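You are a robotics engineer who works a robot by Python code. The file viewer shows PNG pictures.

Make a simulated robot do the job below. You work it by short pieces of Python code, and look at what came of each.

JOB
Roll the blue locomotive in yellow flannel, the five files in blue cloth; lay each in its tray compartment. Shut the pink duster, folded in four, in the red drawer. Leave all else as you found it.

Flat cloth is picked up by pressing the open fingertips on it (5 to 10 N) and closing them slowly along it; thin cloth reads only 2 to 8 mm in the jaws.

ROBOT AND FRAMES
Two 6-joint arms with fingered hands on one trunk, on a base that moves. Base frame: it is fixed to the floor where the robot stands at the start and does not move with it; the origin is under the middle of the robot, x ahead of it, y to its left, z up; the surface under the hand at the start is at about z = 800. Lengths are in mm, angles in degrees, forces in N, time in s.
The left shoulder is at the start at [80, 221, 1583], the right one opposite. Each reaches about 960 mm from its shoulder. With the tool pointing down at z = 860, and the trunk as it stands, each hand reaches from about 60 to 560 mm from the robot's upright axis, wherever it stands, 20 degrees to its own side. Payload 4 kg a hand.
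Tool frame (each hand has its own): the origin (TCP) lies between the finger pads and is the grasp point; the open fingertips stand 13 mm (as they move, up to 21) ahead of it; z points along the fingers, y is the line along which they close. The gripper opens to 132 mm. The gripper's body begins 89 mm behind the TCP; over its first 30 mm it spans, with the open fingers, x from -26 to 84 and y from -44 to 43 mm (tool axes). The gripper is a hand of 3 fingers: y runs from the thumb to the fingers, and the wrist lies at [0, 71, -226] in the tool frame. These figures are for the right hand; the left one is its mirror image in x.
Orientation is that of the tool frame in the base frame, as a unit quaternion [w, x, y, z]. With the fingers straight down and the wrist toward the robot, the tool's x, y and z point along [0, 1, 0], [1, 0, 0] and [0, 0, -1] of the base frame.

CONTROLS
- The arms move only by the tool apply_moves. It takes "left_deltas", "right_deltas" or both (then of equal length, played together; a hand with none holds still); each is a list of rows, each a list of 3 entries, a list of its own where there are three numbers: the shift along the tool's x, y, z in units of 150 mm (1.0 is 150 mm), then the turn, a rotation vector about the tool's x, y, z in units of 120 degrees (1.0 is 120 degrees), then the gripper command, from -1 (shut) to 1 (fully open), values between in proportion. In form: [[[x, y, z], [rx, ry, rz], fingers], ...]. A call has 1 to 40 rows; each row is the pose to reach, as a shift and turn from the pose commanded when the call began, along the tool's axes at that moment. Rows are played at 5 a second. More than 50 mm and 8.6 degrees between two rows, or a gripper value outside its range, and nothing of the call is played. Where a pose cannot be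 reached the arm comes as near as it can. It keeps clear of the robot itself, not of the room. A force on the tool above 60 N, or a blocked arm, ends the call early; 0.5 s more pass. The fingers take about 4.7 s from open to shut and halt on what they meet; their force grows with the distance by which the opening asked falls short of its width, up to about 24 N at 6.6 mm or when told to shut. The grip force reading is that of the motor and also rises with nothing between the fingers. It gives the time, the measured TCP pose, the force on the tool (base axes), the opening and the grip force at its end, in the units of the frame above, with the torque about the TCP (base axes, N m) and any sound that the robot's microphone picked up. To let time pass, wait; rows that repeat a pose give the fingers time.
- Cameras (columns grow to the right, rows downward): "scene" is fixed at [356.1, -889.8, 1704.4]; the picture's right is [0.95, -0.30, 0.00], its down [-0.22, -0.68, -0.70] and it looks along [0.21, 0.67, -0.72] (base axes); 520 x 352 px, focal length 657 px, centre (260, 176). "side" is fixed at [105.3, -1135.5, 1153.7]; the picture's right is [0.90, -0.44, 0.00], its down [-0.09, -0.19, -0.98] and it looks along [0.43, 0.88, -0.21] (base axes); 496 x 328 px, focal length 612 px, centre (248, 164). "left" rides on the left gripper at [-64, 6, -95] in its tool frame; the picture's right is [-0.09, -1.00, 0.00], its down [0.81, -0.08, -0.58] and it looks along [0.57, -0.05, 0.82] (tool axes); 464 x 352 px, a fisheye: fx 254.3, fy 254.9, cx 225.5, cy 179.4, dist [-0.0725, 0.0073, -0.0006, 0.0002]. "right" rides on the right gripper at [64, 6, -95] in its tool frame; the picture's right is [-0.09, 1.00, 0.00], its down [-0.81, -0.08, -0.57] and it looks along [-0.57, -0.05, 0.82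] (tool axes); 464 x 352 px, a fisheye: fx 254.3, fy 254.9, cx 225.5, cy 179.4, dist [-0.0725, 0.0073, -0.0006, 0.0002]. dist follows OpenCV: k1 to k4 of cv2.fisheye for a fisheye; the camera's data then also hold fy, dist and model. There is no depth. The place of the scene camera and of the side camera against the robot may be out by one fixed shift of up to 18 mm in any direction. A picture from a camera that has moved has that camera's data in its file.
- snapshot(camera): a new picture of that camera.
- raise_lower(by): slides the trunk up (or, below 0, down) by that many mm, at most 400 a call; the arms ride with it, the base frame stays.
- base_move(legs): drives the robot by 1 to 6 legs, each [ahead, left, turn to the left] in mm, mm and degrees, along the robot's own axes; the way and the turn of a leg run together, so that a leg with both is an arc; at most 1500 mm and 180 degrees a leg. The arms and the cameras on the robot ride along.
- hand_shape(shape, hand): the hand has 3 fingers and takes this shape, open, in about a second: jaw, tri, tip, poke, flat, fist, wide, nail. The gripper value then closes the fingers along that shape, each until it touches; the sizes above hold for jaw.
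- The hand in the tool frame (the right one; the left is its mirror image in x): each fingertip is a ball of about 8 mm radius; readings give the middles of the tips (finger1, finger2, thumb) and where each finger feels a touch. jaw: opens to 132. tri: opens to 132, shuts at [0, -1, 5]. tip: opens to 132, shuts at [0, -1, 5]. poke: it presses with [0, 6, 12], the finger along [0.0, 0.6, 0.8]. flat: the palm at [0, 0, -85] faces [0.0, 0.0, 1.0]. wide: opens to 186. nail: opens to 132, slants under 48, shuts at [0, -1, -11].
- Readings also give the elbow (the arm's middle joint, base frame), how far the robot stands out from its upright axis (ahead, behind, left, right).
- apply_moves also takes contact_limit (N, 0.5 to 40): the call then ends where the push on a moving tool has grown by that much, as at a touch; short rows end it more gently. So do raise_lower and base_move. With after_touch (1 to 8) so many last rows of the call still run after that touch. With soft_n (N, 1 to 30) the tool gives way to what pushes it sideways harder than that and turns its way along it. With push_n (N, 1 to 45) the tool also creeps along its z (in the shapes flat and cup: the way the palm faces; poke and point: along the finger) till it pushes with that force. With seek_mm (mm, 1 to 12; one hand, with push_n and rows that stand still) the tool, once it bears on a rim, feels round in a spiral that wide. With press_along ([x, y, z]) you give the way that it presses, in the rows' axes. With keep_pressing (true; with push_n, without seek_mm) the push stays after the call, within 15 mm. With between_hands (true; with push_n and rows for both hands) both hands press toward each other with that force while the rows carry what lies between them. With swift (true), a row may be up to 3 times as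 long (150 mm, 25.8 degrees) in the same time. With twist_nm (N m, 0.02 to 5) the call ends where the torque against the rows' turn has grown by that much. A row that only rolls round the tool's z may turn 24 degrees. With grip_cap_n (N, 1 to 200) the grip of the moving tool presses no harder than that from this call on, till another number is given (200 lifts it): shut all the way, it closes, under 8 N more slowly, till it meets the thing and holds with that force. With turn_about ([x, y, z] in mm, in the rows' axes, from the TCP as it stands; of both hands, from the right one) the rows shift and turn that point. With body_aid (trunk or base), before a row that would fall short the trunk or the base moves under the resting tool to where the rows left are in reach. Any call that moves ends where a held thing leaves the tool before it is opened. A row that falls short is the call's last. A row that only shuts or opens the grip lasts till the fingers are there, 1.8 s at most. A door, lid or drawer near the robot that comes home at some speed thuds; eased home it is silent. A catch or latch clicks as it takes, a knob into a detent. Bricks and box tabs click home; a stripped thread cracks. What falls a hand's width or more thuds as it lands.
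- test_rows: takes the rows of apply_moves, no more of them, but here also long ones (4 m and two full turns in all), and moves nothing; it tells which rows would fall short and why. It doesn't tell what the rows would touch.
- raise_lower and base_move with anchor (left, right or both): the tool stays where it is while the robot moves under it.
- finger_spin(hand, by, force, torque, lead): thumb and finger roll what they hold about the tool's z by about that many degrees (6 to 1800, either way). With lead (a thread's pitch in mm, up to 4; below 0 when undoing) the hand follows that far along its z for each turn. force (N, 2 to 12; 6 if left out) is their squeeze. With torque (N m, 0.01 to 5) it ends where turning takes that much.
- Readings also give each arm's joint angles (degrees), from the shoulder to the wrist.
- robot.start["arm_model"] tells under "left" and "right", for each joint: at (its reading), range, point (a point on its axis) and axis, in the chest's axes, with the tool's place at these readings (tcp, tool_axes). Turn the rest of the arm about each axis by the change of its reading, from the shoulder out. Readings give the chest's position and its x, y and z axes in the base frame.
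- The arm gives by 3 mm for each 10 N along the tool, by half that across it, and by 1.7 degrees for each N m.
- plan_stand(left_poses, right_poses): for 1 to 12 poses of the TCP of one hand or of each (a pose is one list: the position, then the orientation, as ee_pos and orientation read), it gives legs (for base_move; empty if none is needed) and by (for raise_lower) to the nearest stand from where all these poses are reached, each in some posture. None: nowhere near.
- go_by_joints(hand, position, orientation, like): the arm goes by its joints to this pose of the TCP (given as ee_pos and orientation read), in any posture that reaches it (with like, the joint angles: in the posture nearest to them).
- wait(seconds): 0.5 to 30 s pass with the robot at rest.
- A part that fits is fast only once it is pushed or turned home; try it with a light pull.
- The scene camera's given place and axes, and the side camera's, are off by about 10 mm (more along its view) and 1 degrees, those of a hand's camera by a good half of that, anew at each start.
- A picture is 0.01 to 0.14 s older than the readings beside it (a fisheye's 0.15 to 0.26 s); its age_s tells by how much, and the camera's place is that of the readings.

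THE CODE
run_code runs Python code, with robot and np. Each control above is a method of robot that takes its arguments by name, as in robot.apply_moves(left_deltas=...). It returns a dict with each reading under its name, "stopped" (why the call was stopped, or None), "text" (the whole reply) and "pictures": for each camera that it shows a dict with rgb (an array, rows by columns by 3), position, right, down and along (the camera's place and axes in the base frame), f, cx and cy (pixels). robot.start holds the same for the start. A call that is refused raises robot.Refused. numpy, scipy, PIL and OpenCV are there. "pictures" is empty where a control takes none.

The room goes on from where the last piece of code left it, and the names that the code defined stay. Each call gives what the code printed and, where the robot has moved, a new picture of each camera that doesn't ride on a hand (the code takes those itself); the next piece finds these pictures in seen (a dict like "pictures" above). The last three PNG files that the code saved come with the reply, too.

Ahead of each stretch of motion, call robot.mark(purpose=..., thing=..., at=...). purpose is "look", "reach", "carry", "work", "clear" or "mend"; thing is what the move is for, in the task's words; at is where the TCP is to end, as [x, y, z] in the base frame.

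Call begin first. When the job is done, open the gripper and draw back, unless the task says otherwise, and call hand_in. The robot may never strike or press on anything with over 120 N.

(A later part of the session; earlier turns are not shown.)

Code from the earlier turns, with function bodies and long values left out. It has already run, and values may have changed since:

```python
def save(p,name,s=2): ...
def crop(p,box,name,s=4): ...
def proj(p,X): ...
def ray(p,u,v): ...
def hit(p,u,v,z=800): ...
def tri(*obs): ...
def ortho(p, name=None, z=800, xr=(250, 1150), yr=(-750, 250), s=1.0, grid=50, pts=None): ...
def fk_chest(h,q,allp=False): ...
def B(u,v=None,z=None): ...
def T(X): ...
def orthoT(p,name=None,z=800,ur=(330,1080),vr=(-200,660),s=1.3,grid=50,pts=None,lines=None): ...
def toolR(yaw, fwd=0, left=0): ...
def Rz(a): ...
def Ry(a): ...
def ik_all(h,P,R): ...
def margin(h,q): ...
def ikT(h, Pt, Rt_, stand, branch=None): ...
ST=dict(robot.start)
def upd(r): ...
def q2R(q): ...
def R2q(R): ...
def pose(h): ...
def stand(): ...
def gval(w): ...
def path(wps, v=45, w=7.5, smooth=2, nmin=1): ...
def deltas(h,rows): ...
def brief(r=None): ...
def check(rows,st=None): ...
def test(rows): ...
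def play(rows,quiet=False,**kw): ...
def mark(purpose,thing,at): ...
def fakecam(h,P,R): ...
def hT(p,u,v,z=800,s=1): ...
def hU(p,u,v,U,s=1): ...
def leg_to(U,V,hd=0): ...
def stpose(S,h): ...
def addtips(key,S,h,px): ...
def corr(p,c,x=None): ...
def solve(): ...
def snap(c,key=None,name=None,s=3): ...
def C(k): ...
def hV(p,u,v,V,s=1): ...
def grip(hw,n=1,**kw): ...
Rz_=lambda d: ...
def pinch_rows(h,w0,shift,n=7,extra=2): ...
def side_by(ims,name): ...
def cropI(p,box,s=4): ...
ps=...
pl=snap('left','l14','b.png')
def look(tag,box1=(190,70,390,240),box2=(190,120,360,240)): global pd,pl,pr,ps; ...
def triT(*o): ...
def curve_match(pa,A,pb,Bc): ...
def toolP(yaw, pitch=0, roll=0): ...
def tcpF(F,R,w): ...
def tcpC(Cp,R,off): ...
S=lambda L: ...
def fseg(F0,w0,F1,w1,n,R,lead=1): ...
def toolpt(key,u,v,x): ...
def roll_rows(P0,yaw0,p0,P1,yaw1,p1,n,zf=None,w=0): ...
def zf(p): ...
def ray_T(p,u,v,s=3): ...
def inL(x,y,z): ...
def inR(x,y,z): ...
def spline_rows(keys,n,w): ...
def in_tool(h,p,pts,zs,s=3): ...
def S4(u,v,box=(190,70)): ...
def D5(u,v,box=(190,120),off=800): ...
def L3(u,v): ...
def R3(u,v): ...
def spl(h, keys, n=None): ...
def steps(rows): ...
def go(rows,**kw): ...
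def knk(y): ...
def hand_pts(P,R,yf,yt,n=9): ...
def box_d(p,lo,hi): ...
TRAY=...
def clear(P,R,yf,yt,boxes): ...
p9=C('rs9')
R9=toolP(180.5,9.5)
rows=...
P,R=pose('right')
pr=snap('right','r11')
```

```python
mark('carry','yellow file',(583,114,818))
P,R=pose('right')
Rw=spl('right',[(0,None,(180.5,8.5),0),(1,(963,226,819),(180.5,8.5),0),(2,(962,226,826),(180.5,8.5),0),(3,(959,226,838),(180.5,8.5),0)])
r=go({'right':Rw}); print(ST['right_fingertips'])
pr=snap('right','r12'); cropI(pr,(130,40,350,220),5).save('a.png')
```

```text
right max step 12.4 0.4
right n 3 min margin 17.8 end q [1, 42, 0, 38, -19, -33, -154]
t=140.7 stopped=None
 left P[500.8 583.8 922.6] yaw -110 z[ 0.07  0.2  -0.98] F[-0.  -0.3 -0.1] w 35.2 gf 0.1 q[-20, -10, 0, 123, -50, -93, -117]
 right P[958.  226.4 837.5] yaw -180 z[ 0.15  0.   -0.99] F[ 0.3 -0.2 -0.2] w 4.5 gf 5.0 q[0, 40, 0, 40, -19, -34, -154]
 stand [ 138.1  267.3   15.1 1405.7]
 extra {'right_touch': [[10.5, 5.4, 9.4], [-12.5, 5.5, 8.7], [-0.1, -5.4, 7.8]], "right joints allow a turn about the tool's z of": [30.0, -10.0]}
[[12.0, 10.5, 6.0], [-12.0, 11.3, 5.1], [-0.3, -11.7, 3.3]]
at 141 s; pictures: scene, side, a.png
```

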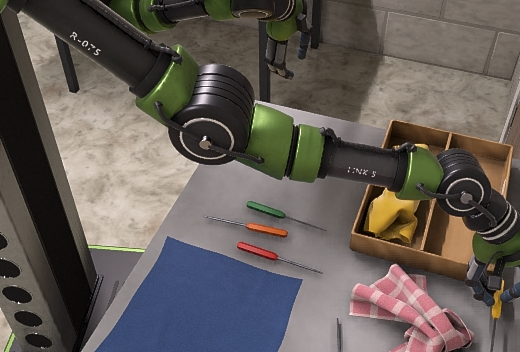

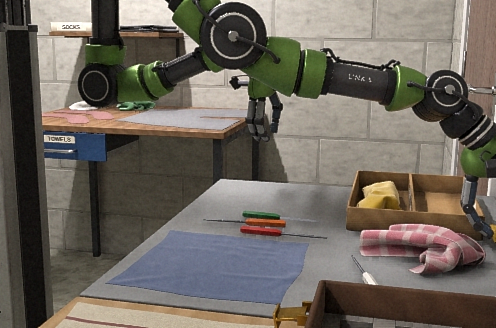

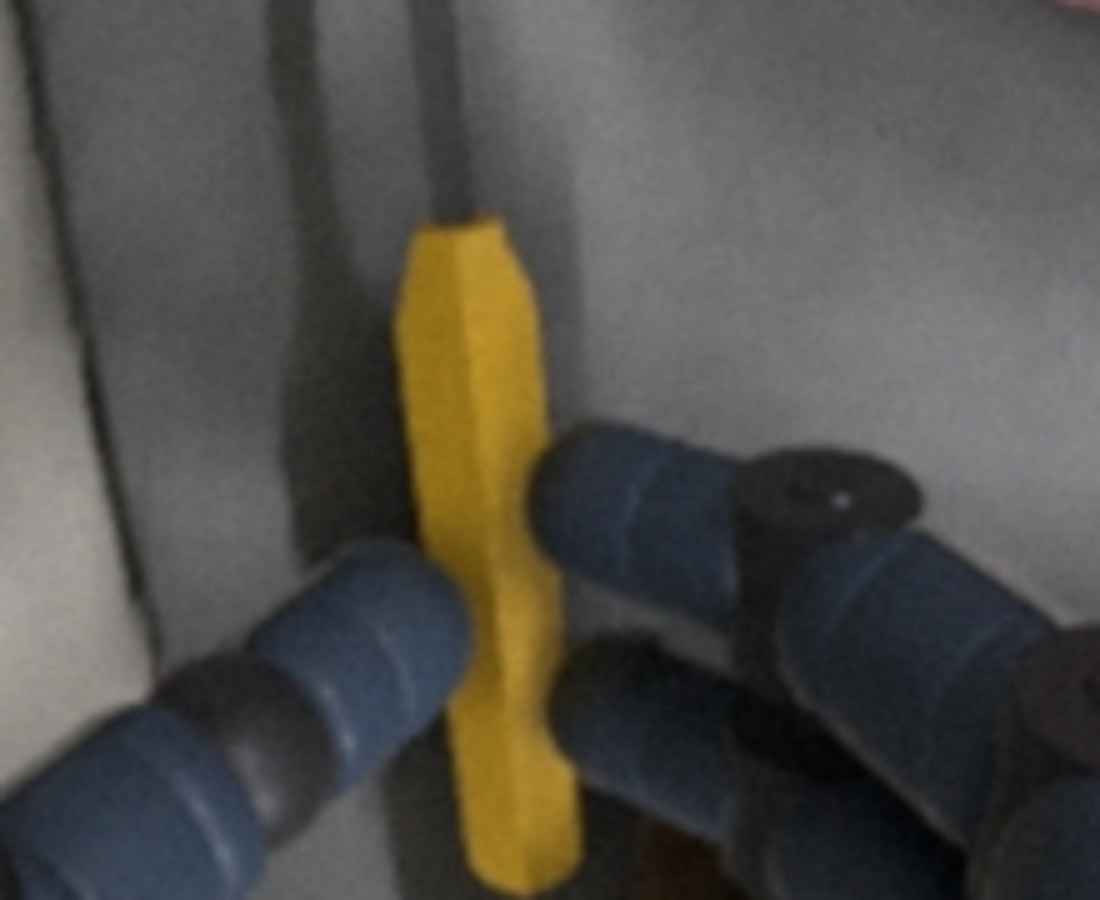

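```python
def rep(h,P,R,st):
    q,m=ikT(h,P,R,st,-1); return (None if q is None else q.round().astype(int).tolist(),round(float(m)))
print('place yellow here',rep('right',(584.5,114,819),toolP(178.5,0),stand()),rep('right',(584.5,114,870),toolP(178.5,0),stand()))
for st in [(-20,55,0,1405.7),(20,55,0,1405.7),(50,40,0,1405.7),(20,40,0,1450)]:
    print(st)
    for nm,h,P,R in [('orange','left',(580,250,815),toolP(-82,0)),('green','left',(538,295,815),toolP(-92,0)),('red','left',(557,201,815),toolP(-90,0)),
        ('placeR','left',(564,-16,817),toolP(178.5,0)),('placeL','left',(517,124,817),toolP(178.5,0)),
        ('white','right',(770,-2,815),toolP(186,0)),('white2','right',(770,-2,815),toolP(196,0)),('placeW','right',(530,-16,817),toolP(178.5,0)),
        ('FL','left',(634,149,815),toolP(225,0)),('FR','right',(629,-48,815),toolP(135,0)),('FL2','left',(500,149,830),toolP(225,0)),('FR2','right',(500,-48,830),toolP(135,0)),
        ('NL','left',(385,130,800),toolP(180,48)),('NR','right',(385,-22,800),toolP(180,48)),('NL2','left',(430,130,900),toolP(180,10)),('NL3','left',(560,130,840),toolP(180,-35))]:
        print('  ',nm,rep(h,P,R,st))
```

```text
place yellow here ([6, -20, 0, 117, -8, -57, -167], 5) ([6, -20, 0, 125, -8, -66, -168], 4)
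(-20, 55, 0, 1405.7)
   orange ([-10, 27, 0, 61, -39, -100, -75], 15)
   green ([-6, 16, 0, 78, -40, -95, -89], 20)
   red ([-16, 23, 0, 68, -39, -101, -78], 14)
   placeR ([-34, 23, 0, 67, -24, -57, -141], 31)
   placeL ([-21, 6, 0, 92, -15, -59, -157], 15)
   white (None, -99)
   white2 (None, -99)
   placeW ([-20, 7, 0, 89, -16, -60, -155], 17)
   FL ([-19, 30, 0, 57, -38, -70, -108], 45)
   FR ([-18, 28, 0, 59, -37, -71, -110], 44)
   FL2 ([-24, 8, 0, 91, -37, -84, -112], 31)
   FR2 ([-23, 7, 0, 92, -37, -83, -113], 32)
   NL ([-52, -25, 0, 95, -103, -54, -66], 41)
   NR ([-51, -25, 0, 95, -103, -53, -66], 41)
   NL2 ([-29, -11, 0, 120, -24, -65, -150], 22)
   NL3 ([-14, 37, 0, 48, -1, -80, -166], 6)
(20, 55, 0, 1405.7)
   orange ([-11, 19, 0, 73, -39, -104, -76], 11)
   green ([-7, 9, 0, 86, -40, -97, -90], 18)
   red ([-18, 16, 0, 77, -39, -104, -79], 11)
   placeR ([-36, 17, 0, 76, -25, -61, -139], 33)
   placeL ([-23, 0, 0, 98, -16, -61, -155], 17)
   white (None, -99)
   white2 (None, -99)
   placeW ([-22, 2, 0, 96, -17, -61, -153], 19)
   FL ([-20, 22, 0, 68, -37, -75, -110], 40)
   FR ([-19, 21, 0, 71, -37, -75, -111], 40)
   FL2 ([-27, 2, 0, 98, -38, -86, -110], 29)
   FR2 ([-25, 2, 0, 98, -38, -85, -112], 30)
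   NL ([-63, -28, 0, 97, -99, -64, -67], 38)
   NR ([-62, -28, 0, 97, -99, -64, -67], 38)
   NL2 ([-33, -16, 0, 125, -27, -66, -146], 22)
   NL3 ([-15, 29, 0, 63, -1, -86, -165], 7)
(50, 40, 0, 1405.7)
   orange ([-10, 14, 0, 80, -39, -105, -79], 10)
   green ([-5, 5, 0, 93, -41, -97, -92], 18)
   red ([-17, 11, 0, 85, -40, -105, -80], 10)
   placeR ([-37, 12, 0, 83, -25, -63, -140], 32)
   placeL ([-23, -5, 0, 104, -16, -61, -156], 16)
   white ([-17, 40, 0, 38, -11, -39, -164], 8)
   white2 ([-15, 40, 0, 39, 1, -39, 179], -7)
   placeW ([-26, -1, 0, 100, -20, -63, -149], 23)
   FL ([-20, 16, 0, 77, -37, -77, -112], 38)
   FR ([-22, 17, 0, 76, -37, -78, -110], 37)
   FL2 ([-27, -3, 0, 103, -38, -86, -111], 29)
   FR2 ([-29, -1, 0, 102, -38, -88, -109], 27)
   NL ([-71, -31, 0, 98, -96, -72, -66], 35)
   NR ([-74, -28, 0, 97, -94, -74, -68], 33)
   NL2 ([-34, -21, 0, 129, -28, -65, -144], 18)
   NL3 ([-15, 23, 0, 72, -1, -90, -165], 7)
(20, 40, 0, 1450)
   orange ([-9, 20, 0, 64, -38, -97, -73], 18)
   green ([-5, 10, 0, 79, -40, -91, -87], 24)
   red ([-16, 16, 0, 70, -39, -97, -75], 18)
   placeR ([-35, 17, 0, 69, -26, -54, -137], 35)
   placeL ([-21, -1, 0, 91, -16, -53, -155], 17)
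   white (None, -99)
   white2 (None, -99)
   placeW ([-24, 3, 0, 87, -20, -55, -148], 24)
   FL ([-18, 23, 0, 60, -39, -68, -106], 47)
   FR ([-21, 23, 0, 60, -39, -69, -104], 46)
   FL2 ([-25, 1, 0, 91, -38, -79, -108], 36)
   FR2 ([-27, 3, 0, 90, -39, -80, -105], 35)
   NL ([-60, -26, 0, 87, -104, -63, -58], 40)
   NR ([-64, -23, 0, 85, -101, -67, -60], 43)
   NL2 ([-30, -18, 0, 119, -27, -58, -144], 28)
   NL3 ([-14, 29, 0, 54, -1, -78, -166], 6)
at 141 s; pictures: none, as the robot has not moved
```

```python
Rw=spl('right',[(0,None,(180.5,8.5),0),(2,(945,224,868),(180,8.5),0),(5,(880,208,888),(179.5,8),0),(10,(720,158,888),(178,5),0),(14,(610,121,862),(178,2),0),(17,(585.5,114,832),(178.5,0),0),(19,(584.5,114,820),(178.5,0),0),(20,(584.5,114,818.8),(178.5,0),0)])
L=spl('left',[(0,None,(250,12,0),35),(14,(587,600,875),(291,0,10),24)],20)
mark('carry','yellow file',(584.5,114,819))
r=go({'left':L,'right':Rw})
print(ST['right_fingertips'],ST.get('right_touch'))
look('s13',(120,150,380,352),(90,170,330,320))
```

```text
left max step 7.1 3.1
right max step 35.9 0.8
left n 20 min margin 8.7 end q [-13, 7, 0, 99, -43, -106, -80]
right n 20 min margin 4.6 end q [6, -20, 0, 117, -8, -57, -167]
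t=145.0 stopped=None
 left P[587.1 600.1 875. ] yaw -69 z[ 0.16  0.06 -0.98] F[-0.7 -0.1  0.6] w 23.0 gf 0.1 q[-12, 6, 0, 100, -43, -107, -81]
 right P[584.8 111.5 819.7] yaw 179 z[-0.01  0.   -1.  ] F[ 0.  -0.4  0. ] w 4.5 gf 4.9 q[6, -20, 0, 118, -8, -58, -168]
 stand [ 137.   266.9   15.1 1405.7]
 extra {'right_touch': [[10.4, 5.6, 9.1], [-12.0, 6.4, 9.2], [-0.3, -5.5, 8.3]], "left joints allow a turn about the tool's z of": [90.0, -10.0], "right joints allow a turn about the tool's z of": [90.0, 0.0]}
[[12.0, 10.5, 6.0], [-12.0, 11.3, 5.1], [-0.3, -11.7, 3.3]] [[10.4, 5.6, 9.1], [-12.0, 6.4, 9.2], [-0.3, -5.5, 8.3]]
at 145 s; pictures: scene, side, b.png, a.png
```

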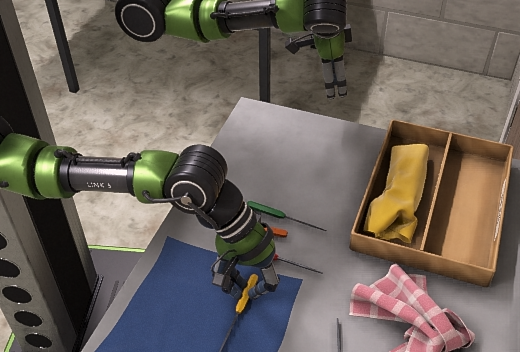

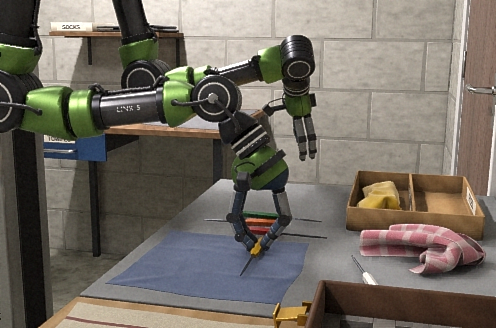

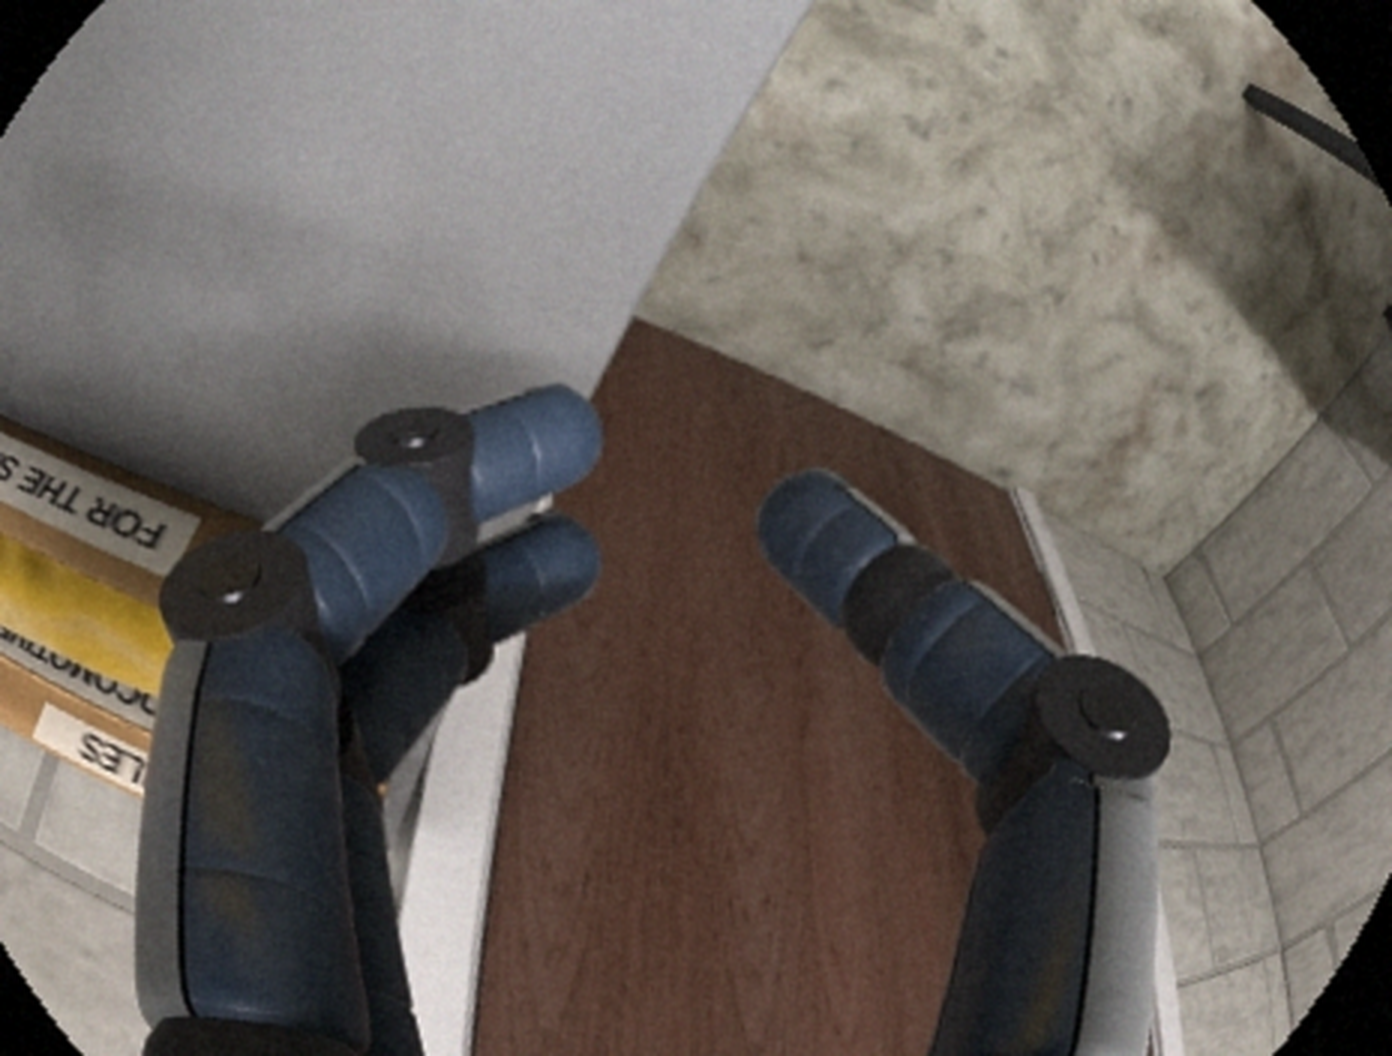

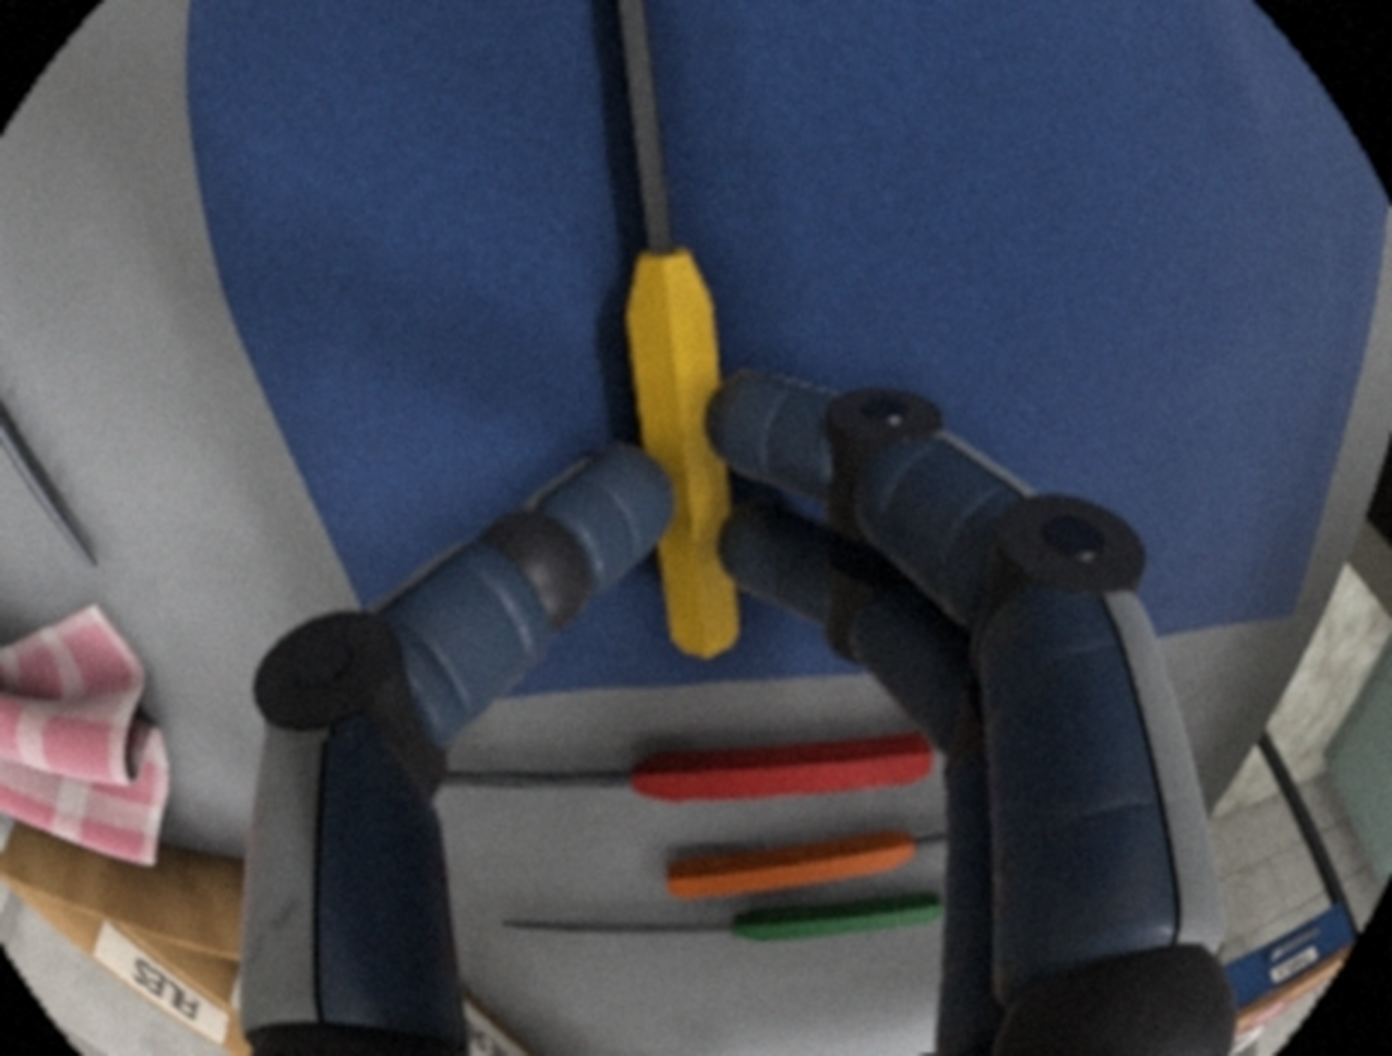

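```python
R0=toolP(178.5,0)
mark('clear','yellow file',(660,150,885))
Rw=[(np.array([584.5,113.5,818.3]),R0,0),(np.array([584.5,113.5,818.3]),R0,20),(np.array([584.5,113.5,818.3]),R0,20)]+spl('right',[(0,(584.5,113.5,818.3),(178.5,0),20),(1,(584.5,113.5,828),(178.5,0),20),(2,(590,116,850),(178.5,0),20),(5,(660,150,885),(177,3),24)])
r=go({'right':Rw})
mark('reach','orange file',(580,250,815))
lg=leg_to(60,45,0); print(lg)
r=upd(robot.base_move(legs=[lg])); brief(r)
look('s14',(120,150,380,352),(90,170,330,320))
```

```text
right max step 37.1 1.7
right n 8 min margin 4.4 end q [1, -8, 0, 117, -13, -68, -162]
t=147.9 stopped=None
 left P[587.2 600.2 874.9] yaw -69 z[ 0.16  0.06 -0.98] F[-0.7  0.1  0.6] w 23.0 gf 0.1 q[-12, 6, 0, 100, -43, -107, -81]
 right P[660.1 150.8 886.1] yaw 177 z[ 0.05  0.   -1.  ] F[ 0.1 -0.3  0.4] w 22.1 gf 0.0 q[0, -9, 0, 118, -13, -68, -162]
 stand [ 137.9  267.2   15.1 1405.7]
 extra {"right joints allow a turn about the tool's z of": [80.0, 0.0]}
[-106.69323719699722, -210.660967468348, -15.100000000000001]
t=150.1 stopped=None
 left P[578.8 248.2 875.6] yaw -84 z[ 0.17  0.02 -0.98] F[-0.4 -0.3  0.1] w 23.0 gf 0.0 q[-12, 6, 0, 100, -43, -107, -81]
 right P[ 532.8 -204.7  886.1] yaw 162 z[ 0.05 -0.01 -1.  ] F[0.5 0.2 0.2] w 22.1 gf 0.0 q[0, -9, 0, 118, -12, -68, -162]
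 stand [5.8100e+01 4.2300e+01 2.0000e-01 1.4057e+03]
at 150 s; pictures: scene, side, b.png, a.png
```

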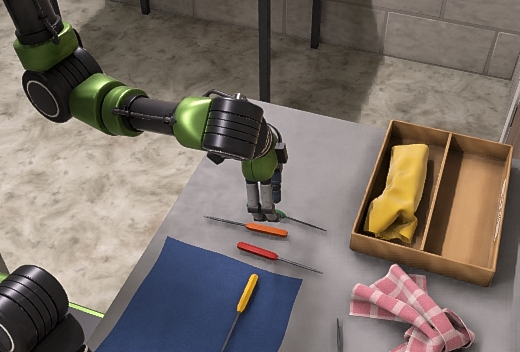

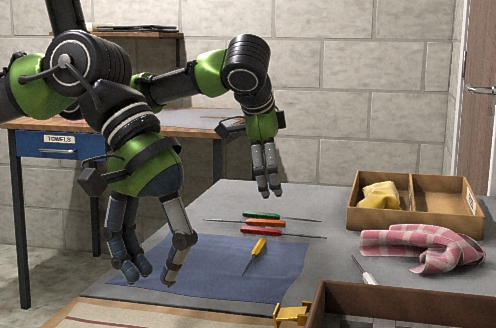

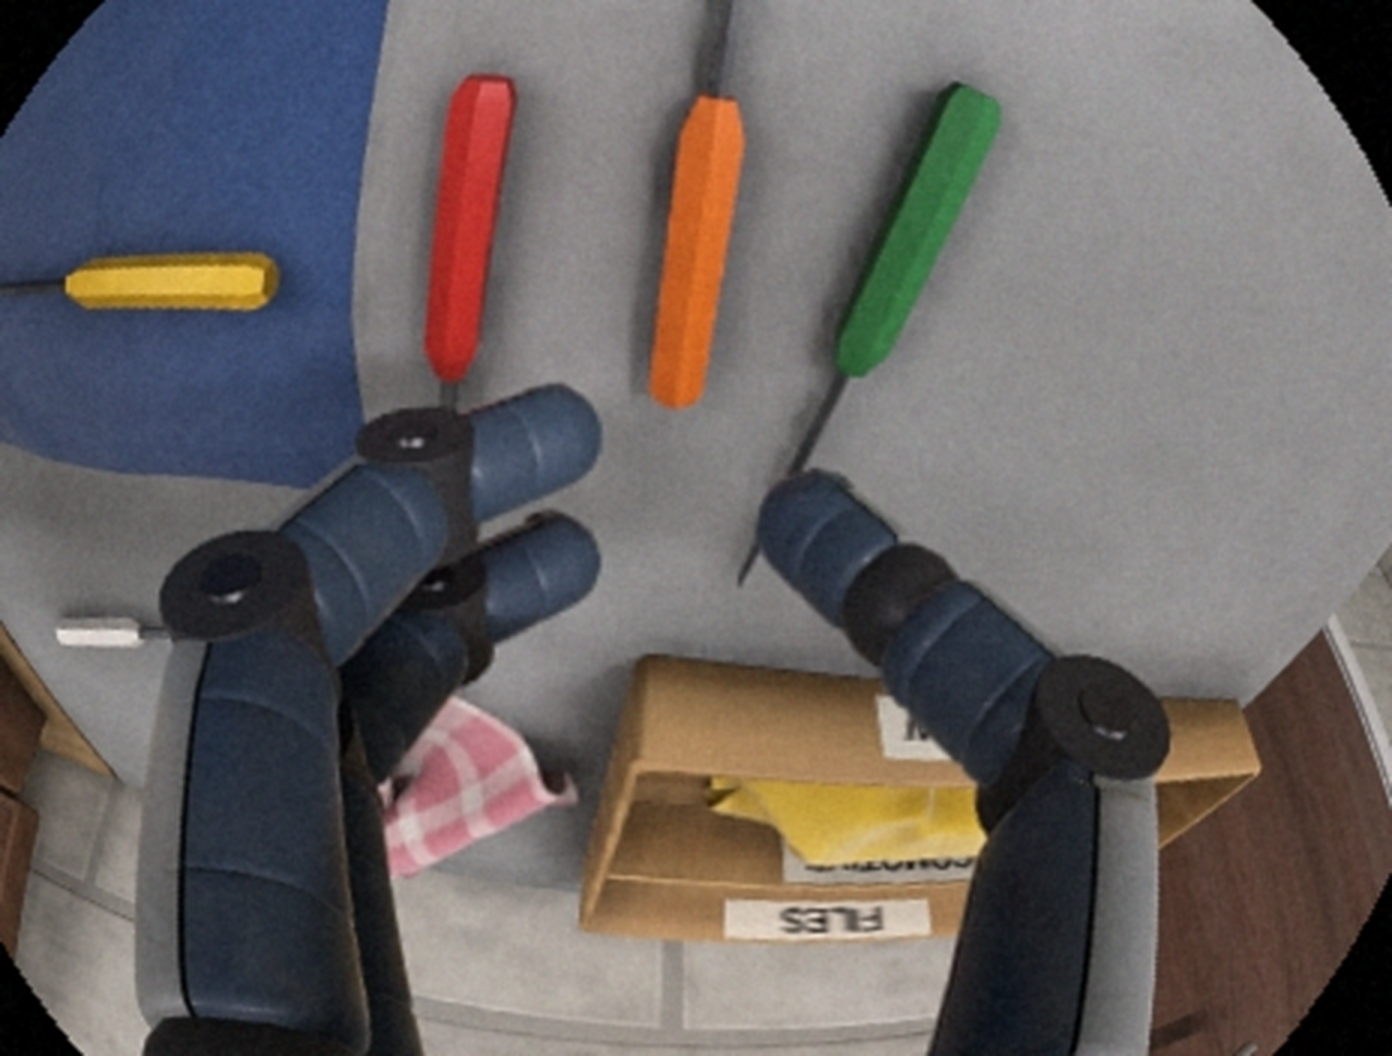

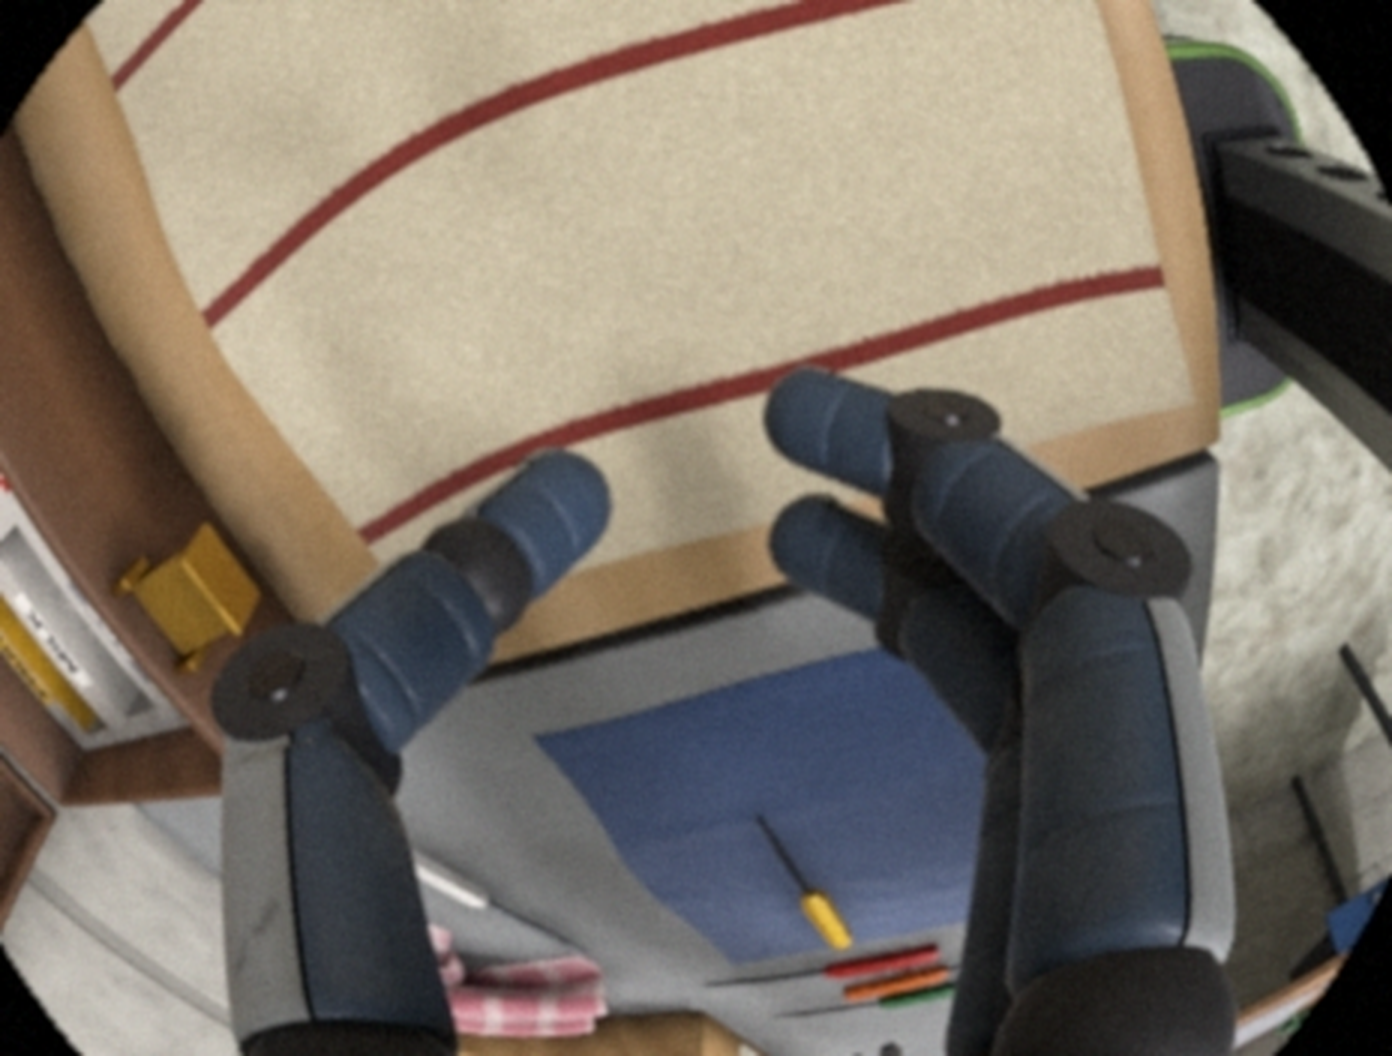

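```python
def fl(p,a,b,z=807.3,s=3):
    A,Bb=hT(p,*a,z,s),hT(p,*b,z,s); d=Bb-A
    return A,Bb,round(float(np.degrees(np.arctan2(d[1],d[0]))),1),round(float(np.linalg.norm(d)),1)
print('orange butt,neck',fl(pl,(676,405),(718,99)))
print('red',fl(pl,(490,78),(449,381)))
print('green',fl(pl,(978,92),(853,374)))
print('yellow',fl(pl,(274,281),(68,286),808.3), 'tip',hT(pr,758,816,803,3))
print('widths',[np.linalg.norm(hT(pl,*a,807.3,3)-hT(pl,*b,807.3,3)).round(1) for a,b in [((668,250),(730,255)),((437,220),(500,225))]])
print('white',fl(pl,(58,632),(141,633)),hT(pr,487,903,807,3),hT(pr,578,953,803,3))
print('cloth FR',hT(pr,533,738,801,3),'FL',hT(ps,302,279,801,1),'NL',hT(ps,168,236.5,801,1))
orthoT(pl,'a.png',z=807,ur=(430,720),vr=(20,360),s=3.5,grid=20)
```

```text
orange butt,neck (array([605.9, 252.6, 807.3]), array([530.2, 246.3, 807.3]), -175.2, 76.0)
red (array([532.1, 201.2, 807.3]), array([608.8, 196.8, 807.3]), -3.3, 76.8)
green (array([512.5, 296.2, 807.3]), array([587.5, 291.5, 807.3]), -3.6, 75.1)
yellow (array([583.9, 150.3, 808.3]), array([586.2,  72.4, 808.3]), -88.3, 77.9) tip [ 5.897e+02 -5.000e-01  8.030e+02]
widths [np.float64(13.1), np.float64(14.3)]
white (array([785.1, -33.9, 807.3]), array([760.5,  40.3, 807.3]), 108.3, 78.2) [760.1  42.1 807. ] [748.4 124.8 803. ]
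cloth FR [656.2 -77.  801. ] FL [656.8 175.6 801. ] NL [407.7 181.9 801. ]
at 150 s; pictures: a.png
```

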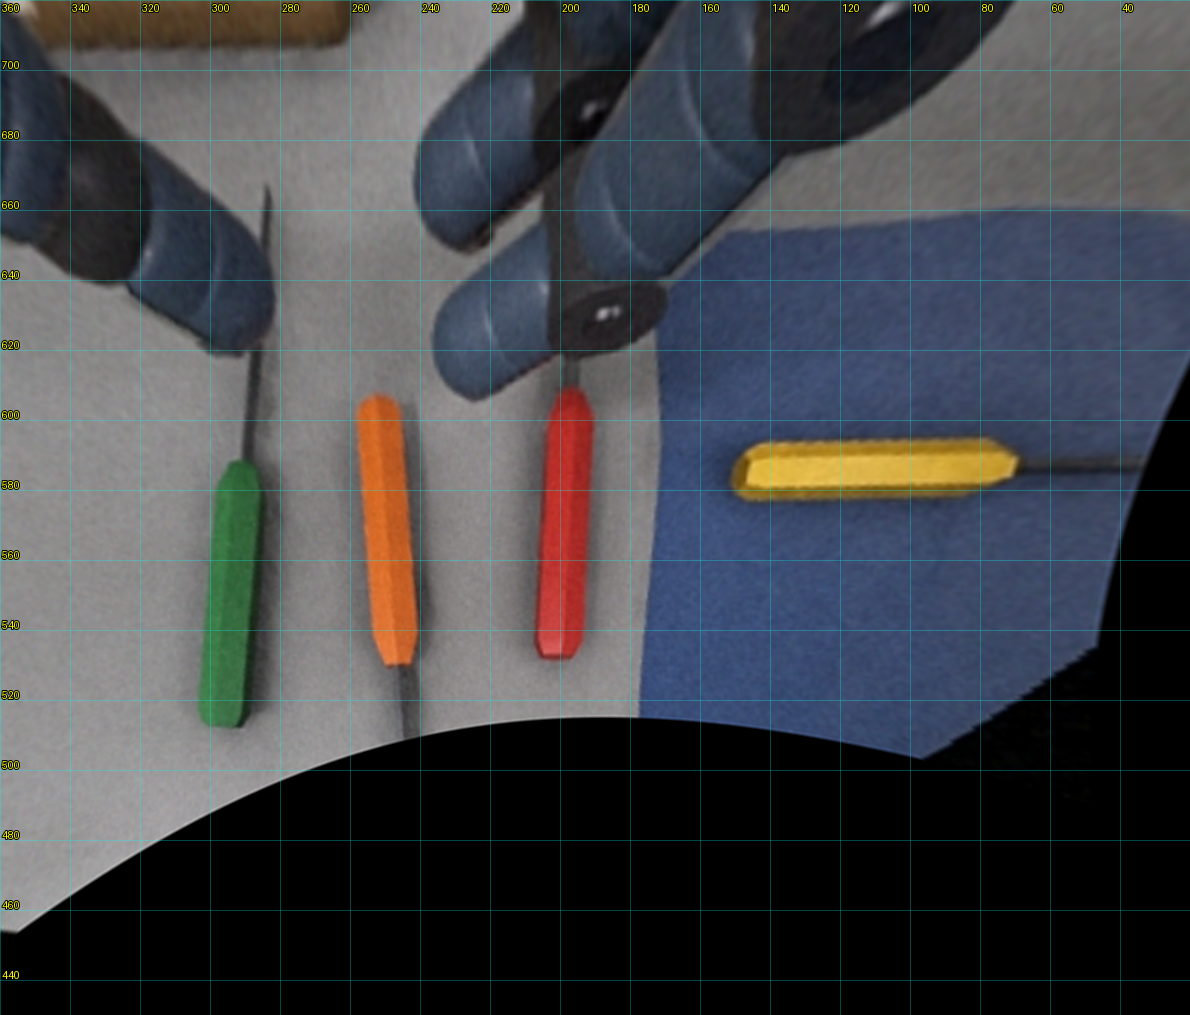

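```python
def yaw_of(h):
    P,R=pose(h); return float(np.degrees(np.arctan2(R[1,1],R[0,1]))%360)
Go=(580,250.4,814.2)
L=spl('left',[(0,None,(276,0,10),23),(3,(580,250.4,845),(275,0,3),23),(5,(580,250.4,822),(274.8,-0.5,0),23),(6,(580,250.4,816),(274.8,-0.5,0),23),(7,Go,(274.8,-0.5,0),23),(8,Go,(274.8,-0.5,0),0)],11)
Rw=spl('right',[(0,None,(162,3,0),24),(5,(650,-95,892),(174,4,0),24),(9,(755,-17,878),(184,2,0),26),(11,(772,-5,856),(186,1,0),26)],11)
mark('reach','orange file',Go)
r=go({'left':L,'right':Rw},grip_cap_n=9)
print(ST['left_fingertips'],ST.get('left_touch'))
pl=snap('left','l15','b.png',2); pr=snap('right','r15','a.png')
```

```text
left max step 12.3 2.7
right max step 38.4 2.9
left n 11 min margin 8.6 end q [-11, 12, 0, 83, -39, -103, -81]
right n 11 min margin 5.7 end q [-16, 35, 0, 55, -9, -49, -166]
t=152.8 stopped=None
 left P[581.3 251.7 814.9] yaw -85 z[ 0.   -0.01 -1.  ] F[-0.   0.2  3.8] w 6.1 gf 5.1 q[-10, 11, 0, 85, -39, -104, -82]
 right P[772.7  -3.2 856.9] yaw -174 z[ 0.02 -0.   -1.  ] F[-0.2 -0.3  0.4] w 22.7 gf 0.1 q[-17, 34, 0, 57, -9, -50, -166]
 stand [6.0400e+01 4.4600e+01 2.0000e-01 1.4057e+03]
 extra {'left_touch': [[-12.0, 5.0, 10.1], [10.9, 5.4, 9.0], [-0.1, -8.9, 8.2]], "left joints allow a turn about the tool's z of": [90.0, -20.0], "right joints allow a turn about the tool's z of": [70.0, 0.0]}
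[[-12.8, 10.8, 5.8], [11.9, 9.7, 5.7], [-0.1, -13.5, 3.5]] [[-12.0, 5.0, 10.1], [10.9, 5.4, 9.0], [-0.1, -8.9, 8.2]]
at 153 s; pictures: scene, side, b.png, a.png
```

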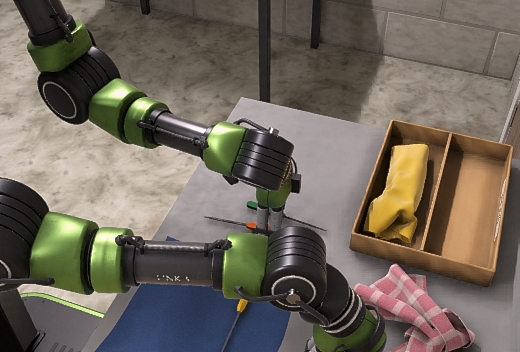

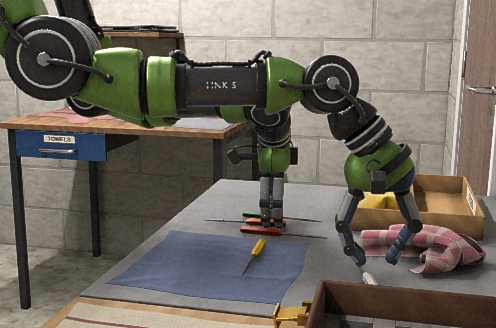

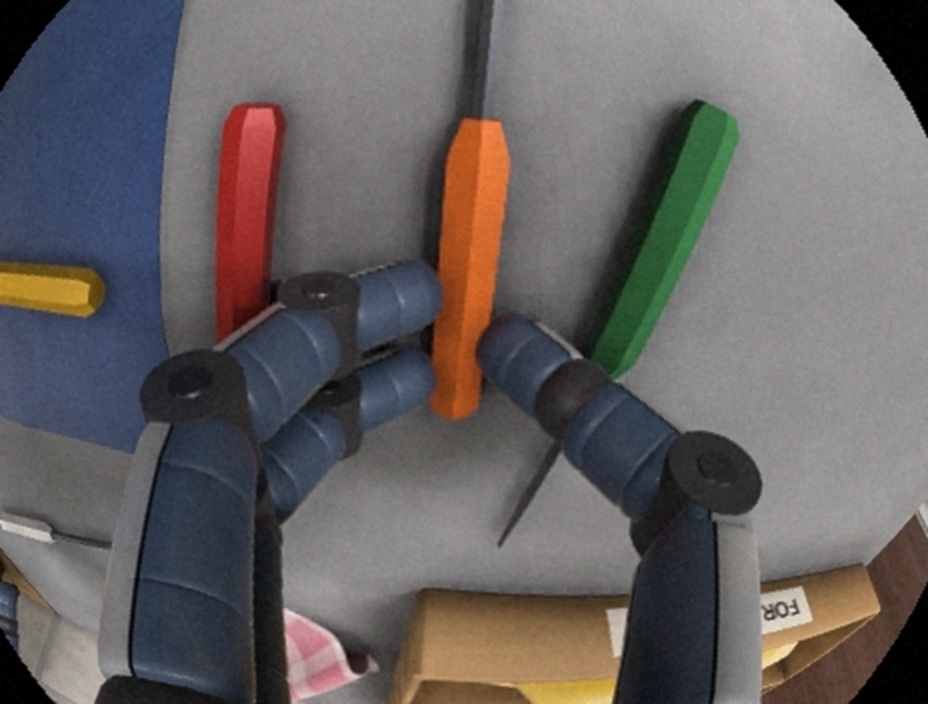

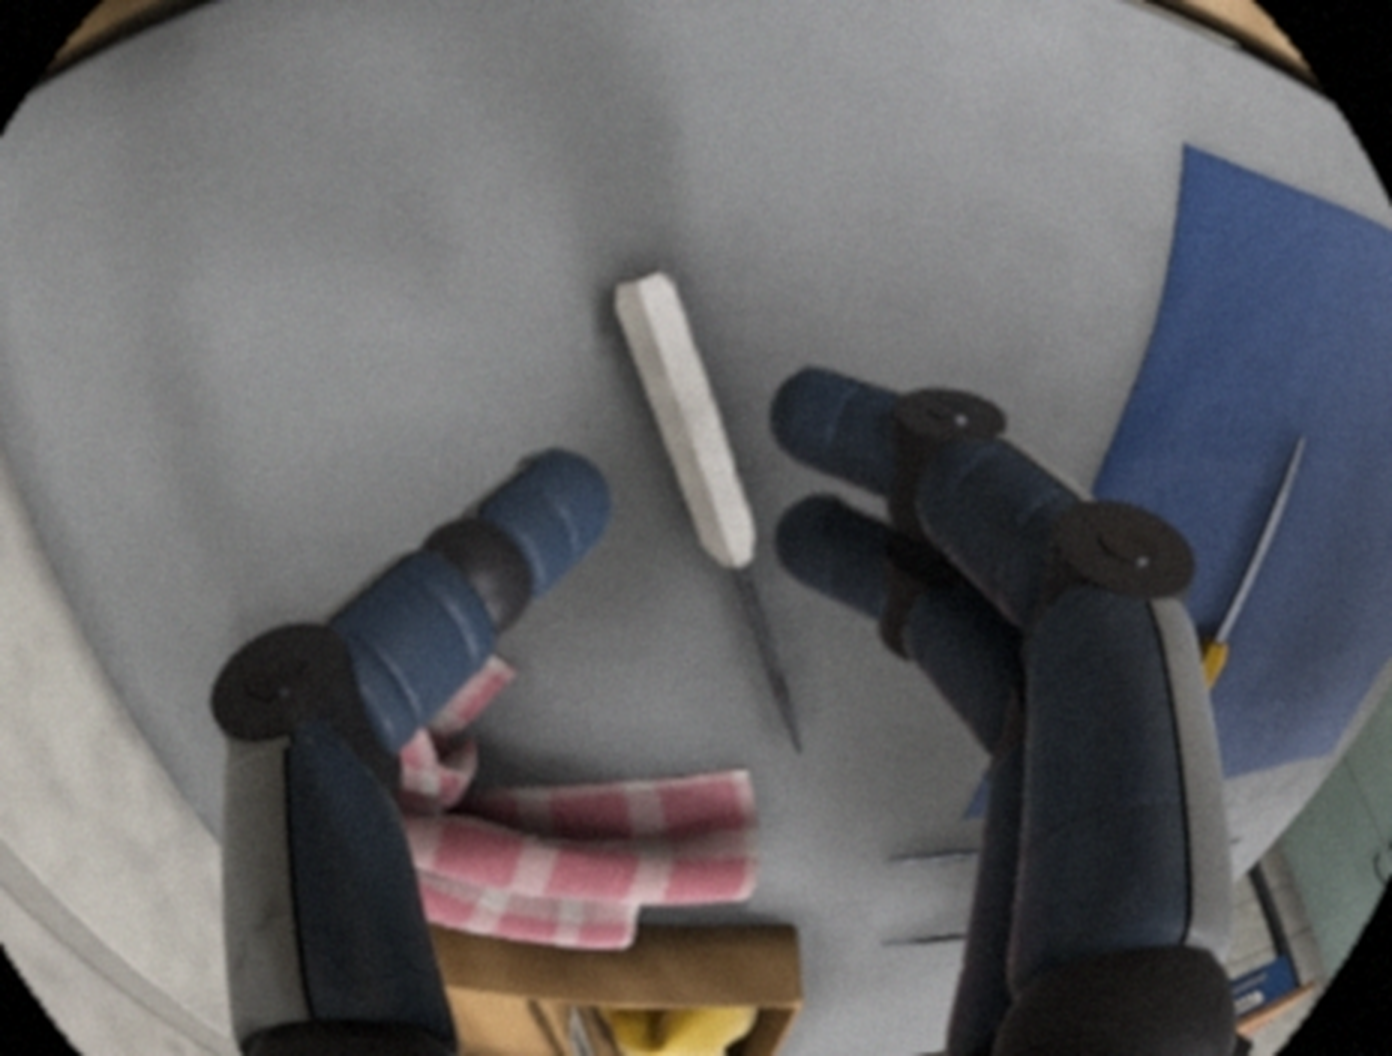

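```python
A_,B_,ang,ln=fl(pr,(642,280),(738,566)); print(A_,B_,ang,ln,hT(pr,800,750,802,3))
print('yellow tip',hT(pr,1302,437,803,3),'FR',hT(pr,1186,143,801,3))
Gw=A_+(B_-A_)/np.linalg.norm(B_-A_)*29; Gw[2]=814.4; print(Gw)
for y in (186,188,190,192): print(y,rep('right',Gw,toolP(y,-0.5),stand()))
in_tool('left',pl,[(456,415),(482,121)],(8,),2)
```

```text
[782.7 -25.2 807.3] [759.9  45.4 807.3] 107.9 74.2 [734.4 123.  802. ]
yellow tip [586.   -1.9 803. ] FR [657.7 -73.6 801. ]
[773.78778322   2.39660109 814.4       ]
186 ([-16, 39, 0, 41, -10, -41, -164], 8)
188 ([-16, 38, 0, 41, -8, -41, -167], 5)
190 ([-16, 38, 0, 42, -6, -41, -171], 1)
192 ([-16, 38, 0, 42, -4, -40, -174], -2)
(456, 415) [[27.0, -5.0, 8.0]]
(482, 121) [[-49.0, -3.0, 8.0]]
at 153 s; pictures: none, as the robot has not moved
```

```python
Rw=spl('right',[(0,None,(186,1,0),24),(2,(773.5,1.5,835),(187,0,0),24),(4,(773.8,2.4,818),(187,-0.5,0),24),(5,(773.8,2.4,814.8),(187,-0.5,0),24),(6,Gw,(187,-0.5,0),24),(7,Gw,(187,-0.5,0),0)],11)
L=spl('left',[(0,None,(274.8,-0.5,0),0),(1,(581,251.5,820),(274.8,-0.5,0),0),(3,(580,249,845),(271,0,1),0),(7,(570,230,866),(243,0,1),0),(11,(560,205,868),(216,0,0),0)],11)
mark('reach','white file',Gw)
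r=go({'left':L,'right':Rw},grip_cap_n=9)
print(ST['left_fingertips'],ST.get('left_touch')); print(ST['right_fingertips'],ST.get('right_touch'))
pl=snap('left','l16','b.png',2); pr=snap('right','r16','a.png',2)
```

```text
left max step 12.8 8.3
right max step 12.0 0.8
left n 11 min margin 10.0 end q [-16, 1, 0, 106, -31, -80, -130]
right n 11 min margin 5.3 end q [-16, 38, 0, 41, -9, -41, -166]
t=155.5 stopped=None
 left P[559.1 205.4 867. ] yaw -144 z[ 0. -0. -1.] F[-0.   0.6  0. ] w 5.4 gf 4.7 q[-15, 0, 0, 107, -31, -80, -131]
 right P[774.5   2.5 815. ] yaw -173 z[-0.01  0.   -1.  ] F[ 0.5 -0.4  4. ] w 6.4 gf 5.1 q[-17, 38, 0, 43, -10, -42, -165]
 stand [5.9800e+01 4.4700e+01 2.0000e-01 1.4057e+03]
 extra {'left_touch': [[-11.4, 5.6, 8.8], [10.5, 5.0, 9.2], [0.2, -8.2, 7.9]], 'right_touch': [[11.0, 5.4, 9.4], [-12.1, 8.0, 8.5], [1.3, -8.4, 9.1]], "left joints allow a turn about the tool's z of": [30.0, -60.0], "right joints allow a turn about the tool's z of": [40.0, 0.0]}
[[-12.8, 10.8, 5.8], [11.9, 9.7, 5.7], [-0.1, -13.5, 3.5]] [[-11.4, 5.6, 8.8], [10.5, 5.0, 9.2], [0.2, -8.2, 7.9]]
[[11.8, 9.7, 6.1], [-12.0, 12.4, 5.9], [0.3, -13.5, 3.5]] [[11.0, 5.4, 9.4], [-12.1, 8.0, 8.5], [1.3, -8.4, 9.1]]
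at 155 s; pictures: scene, side, b.png, a.png
```

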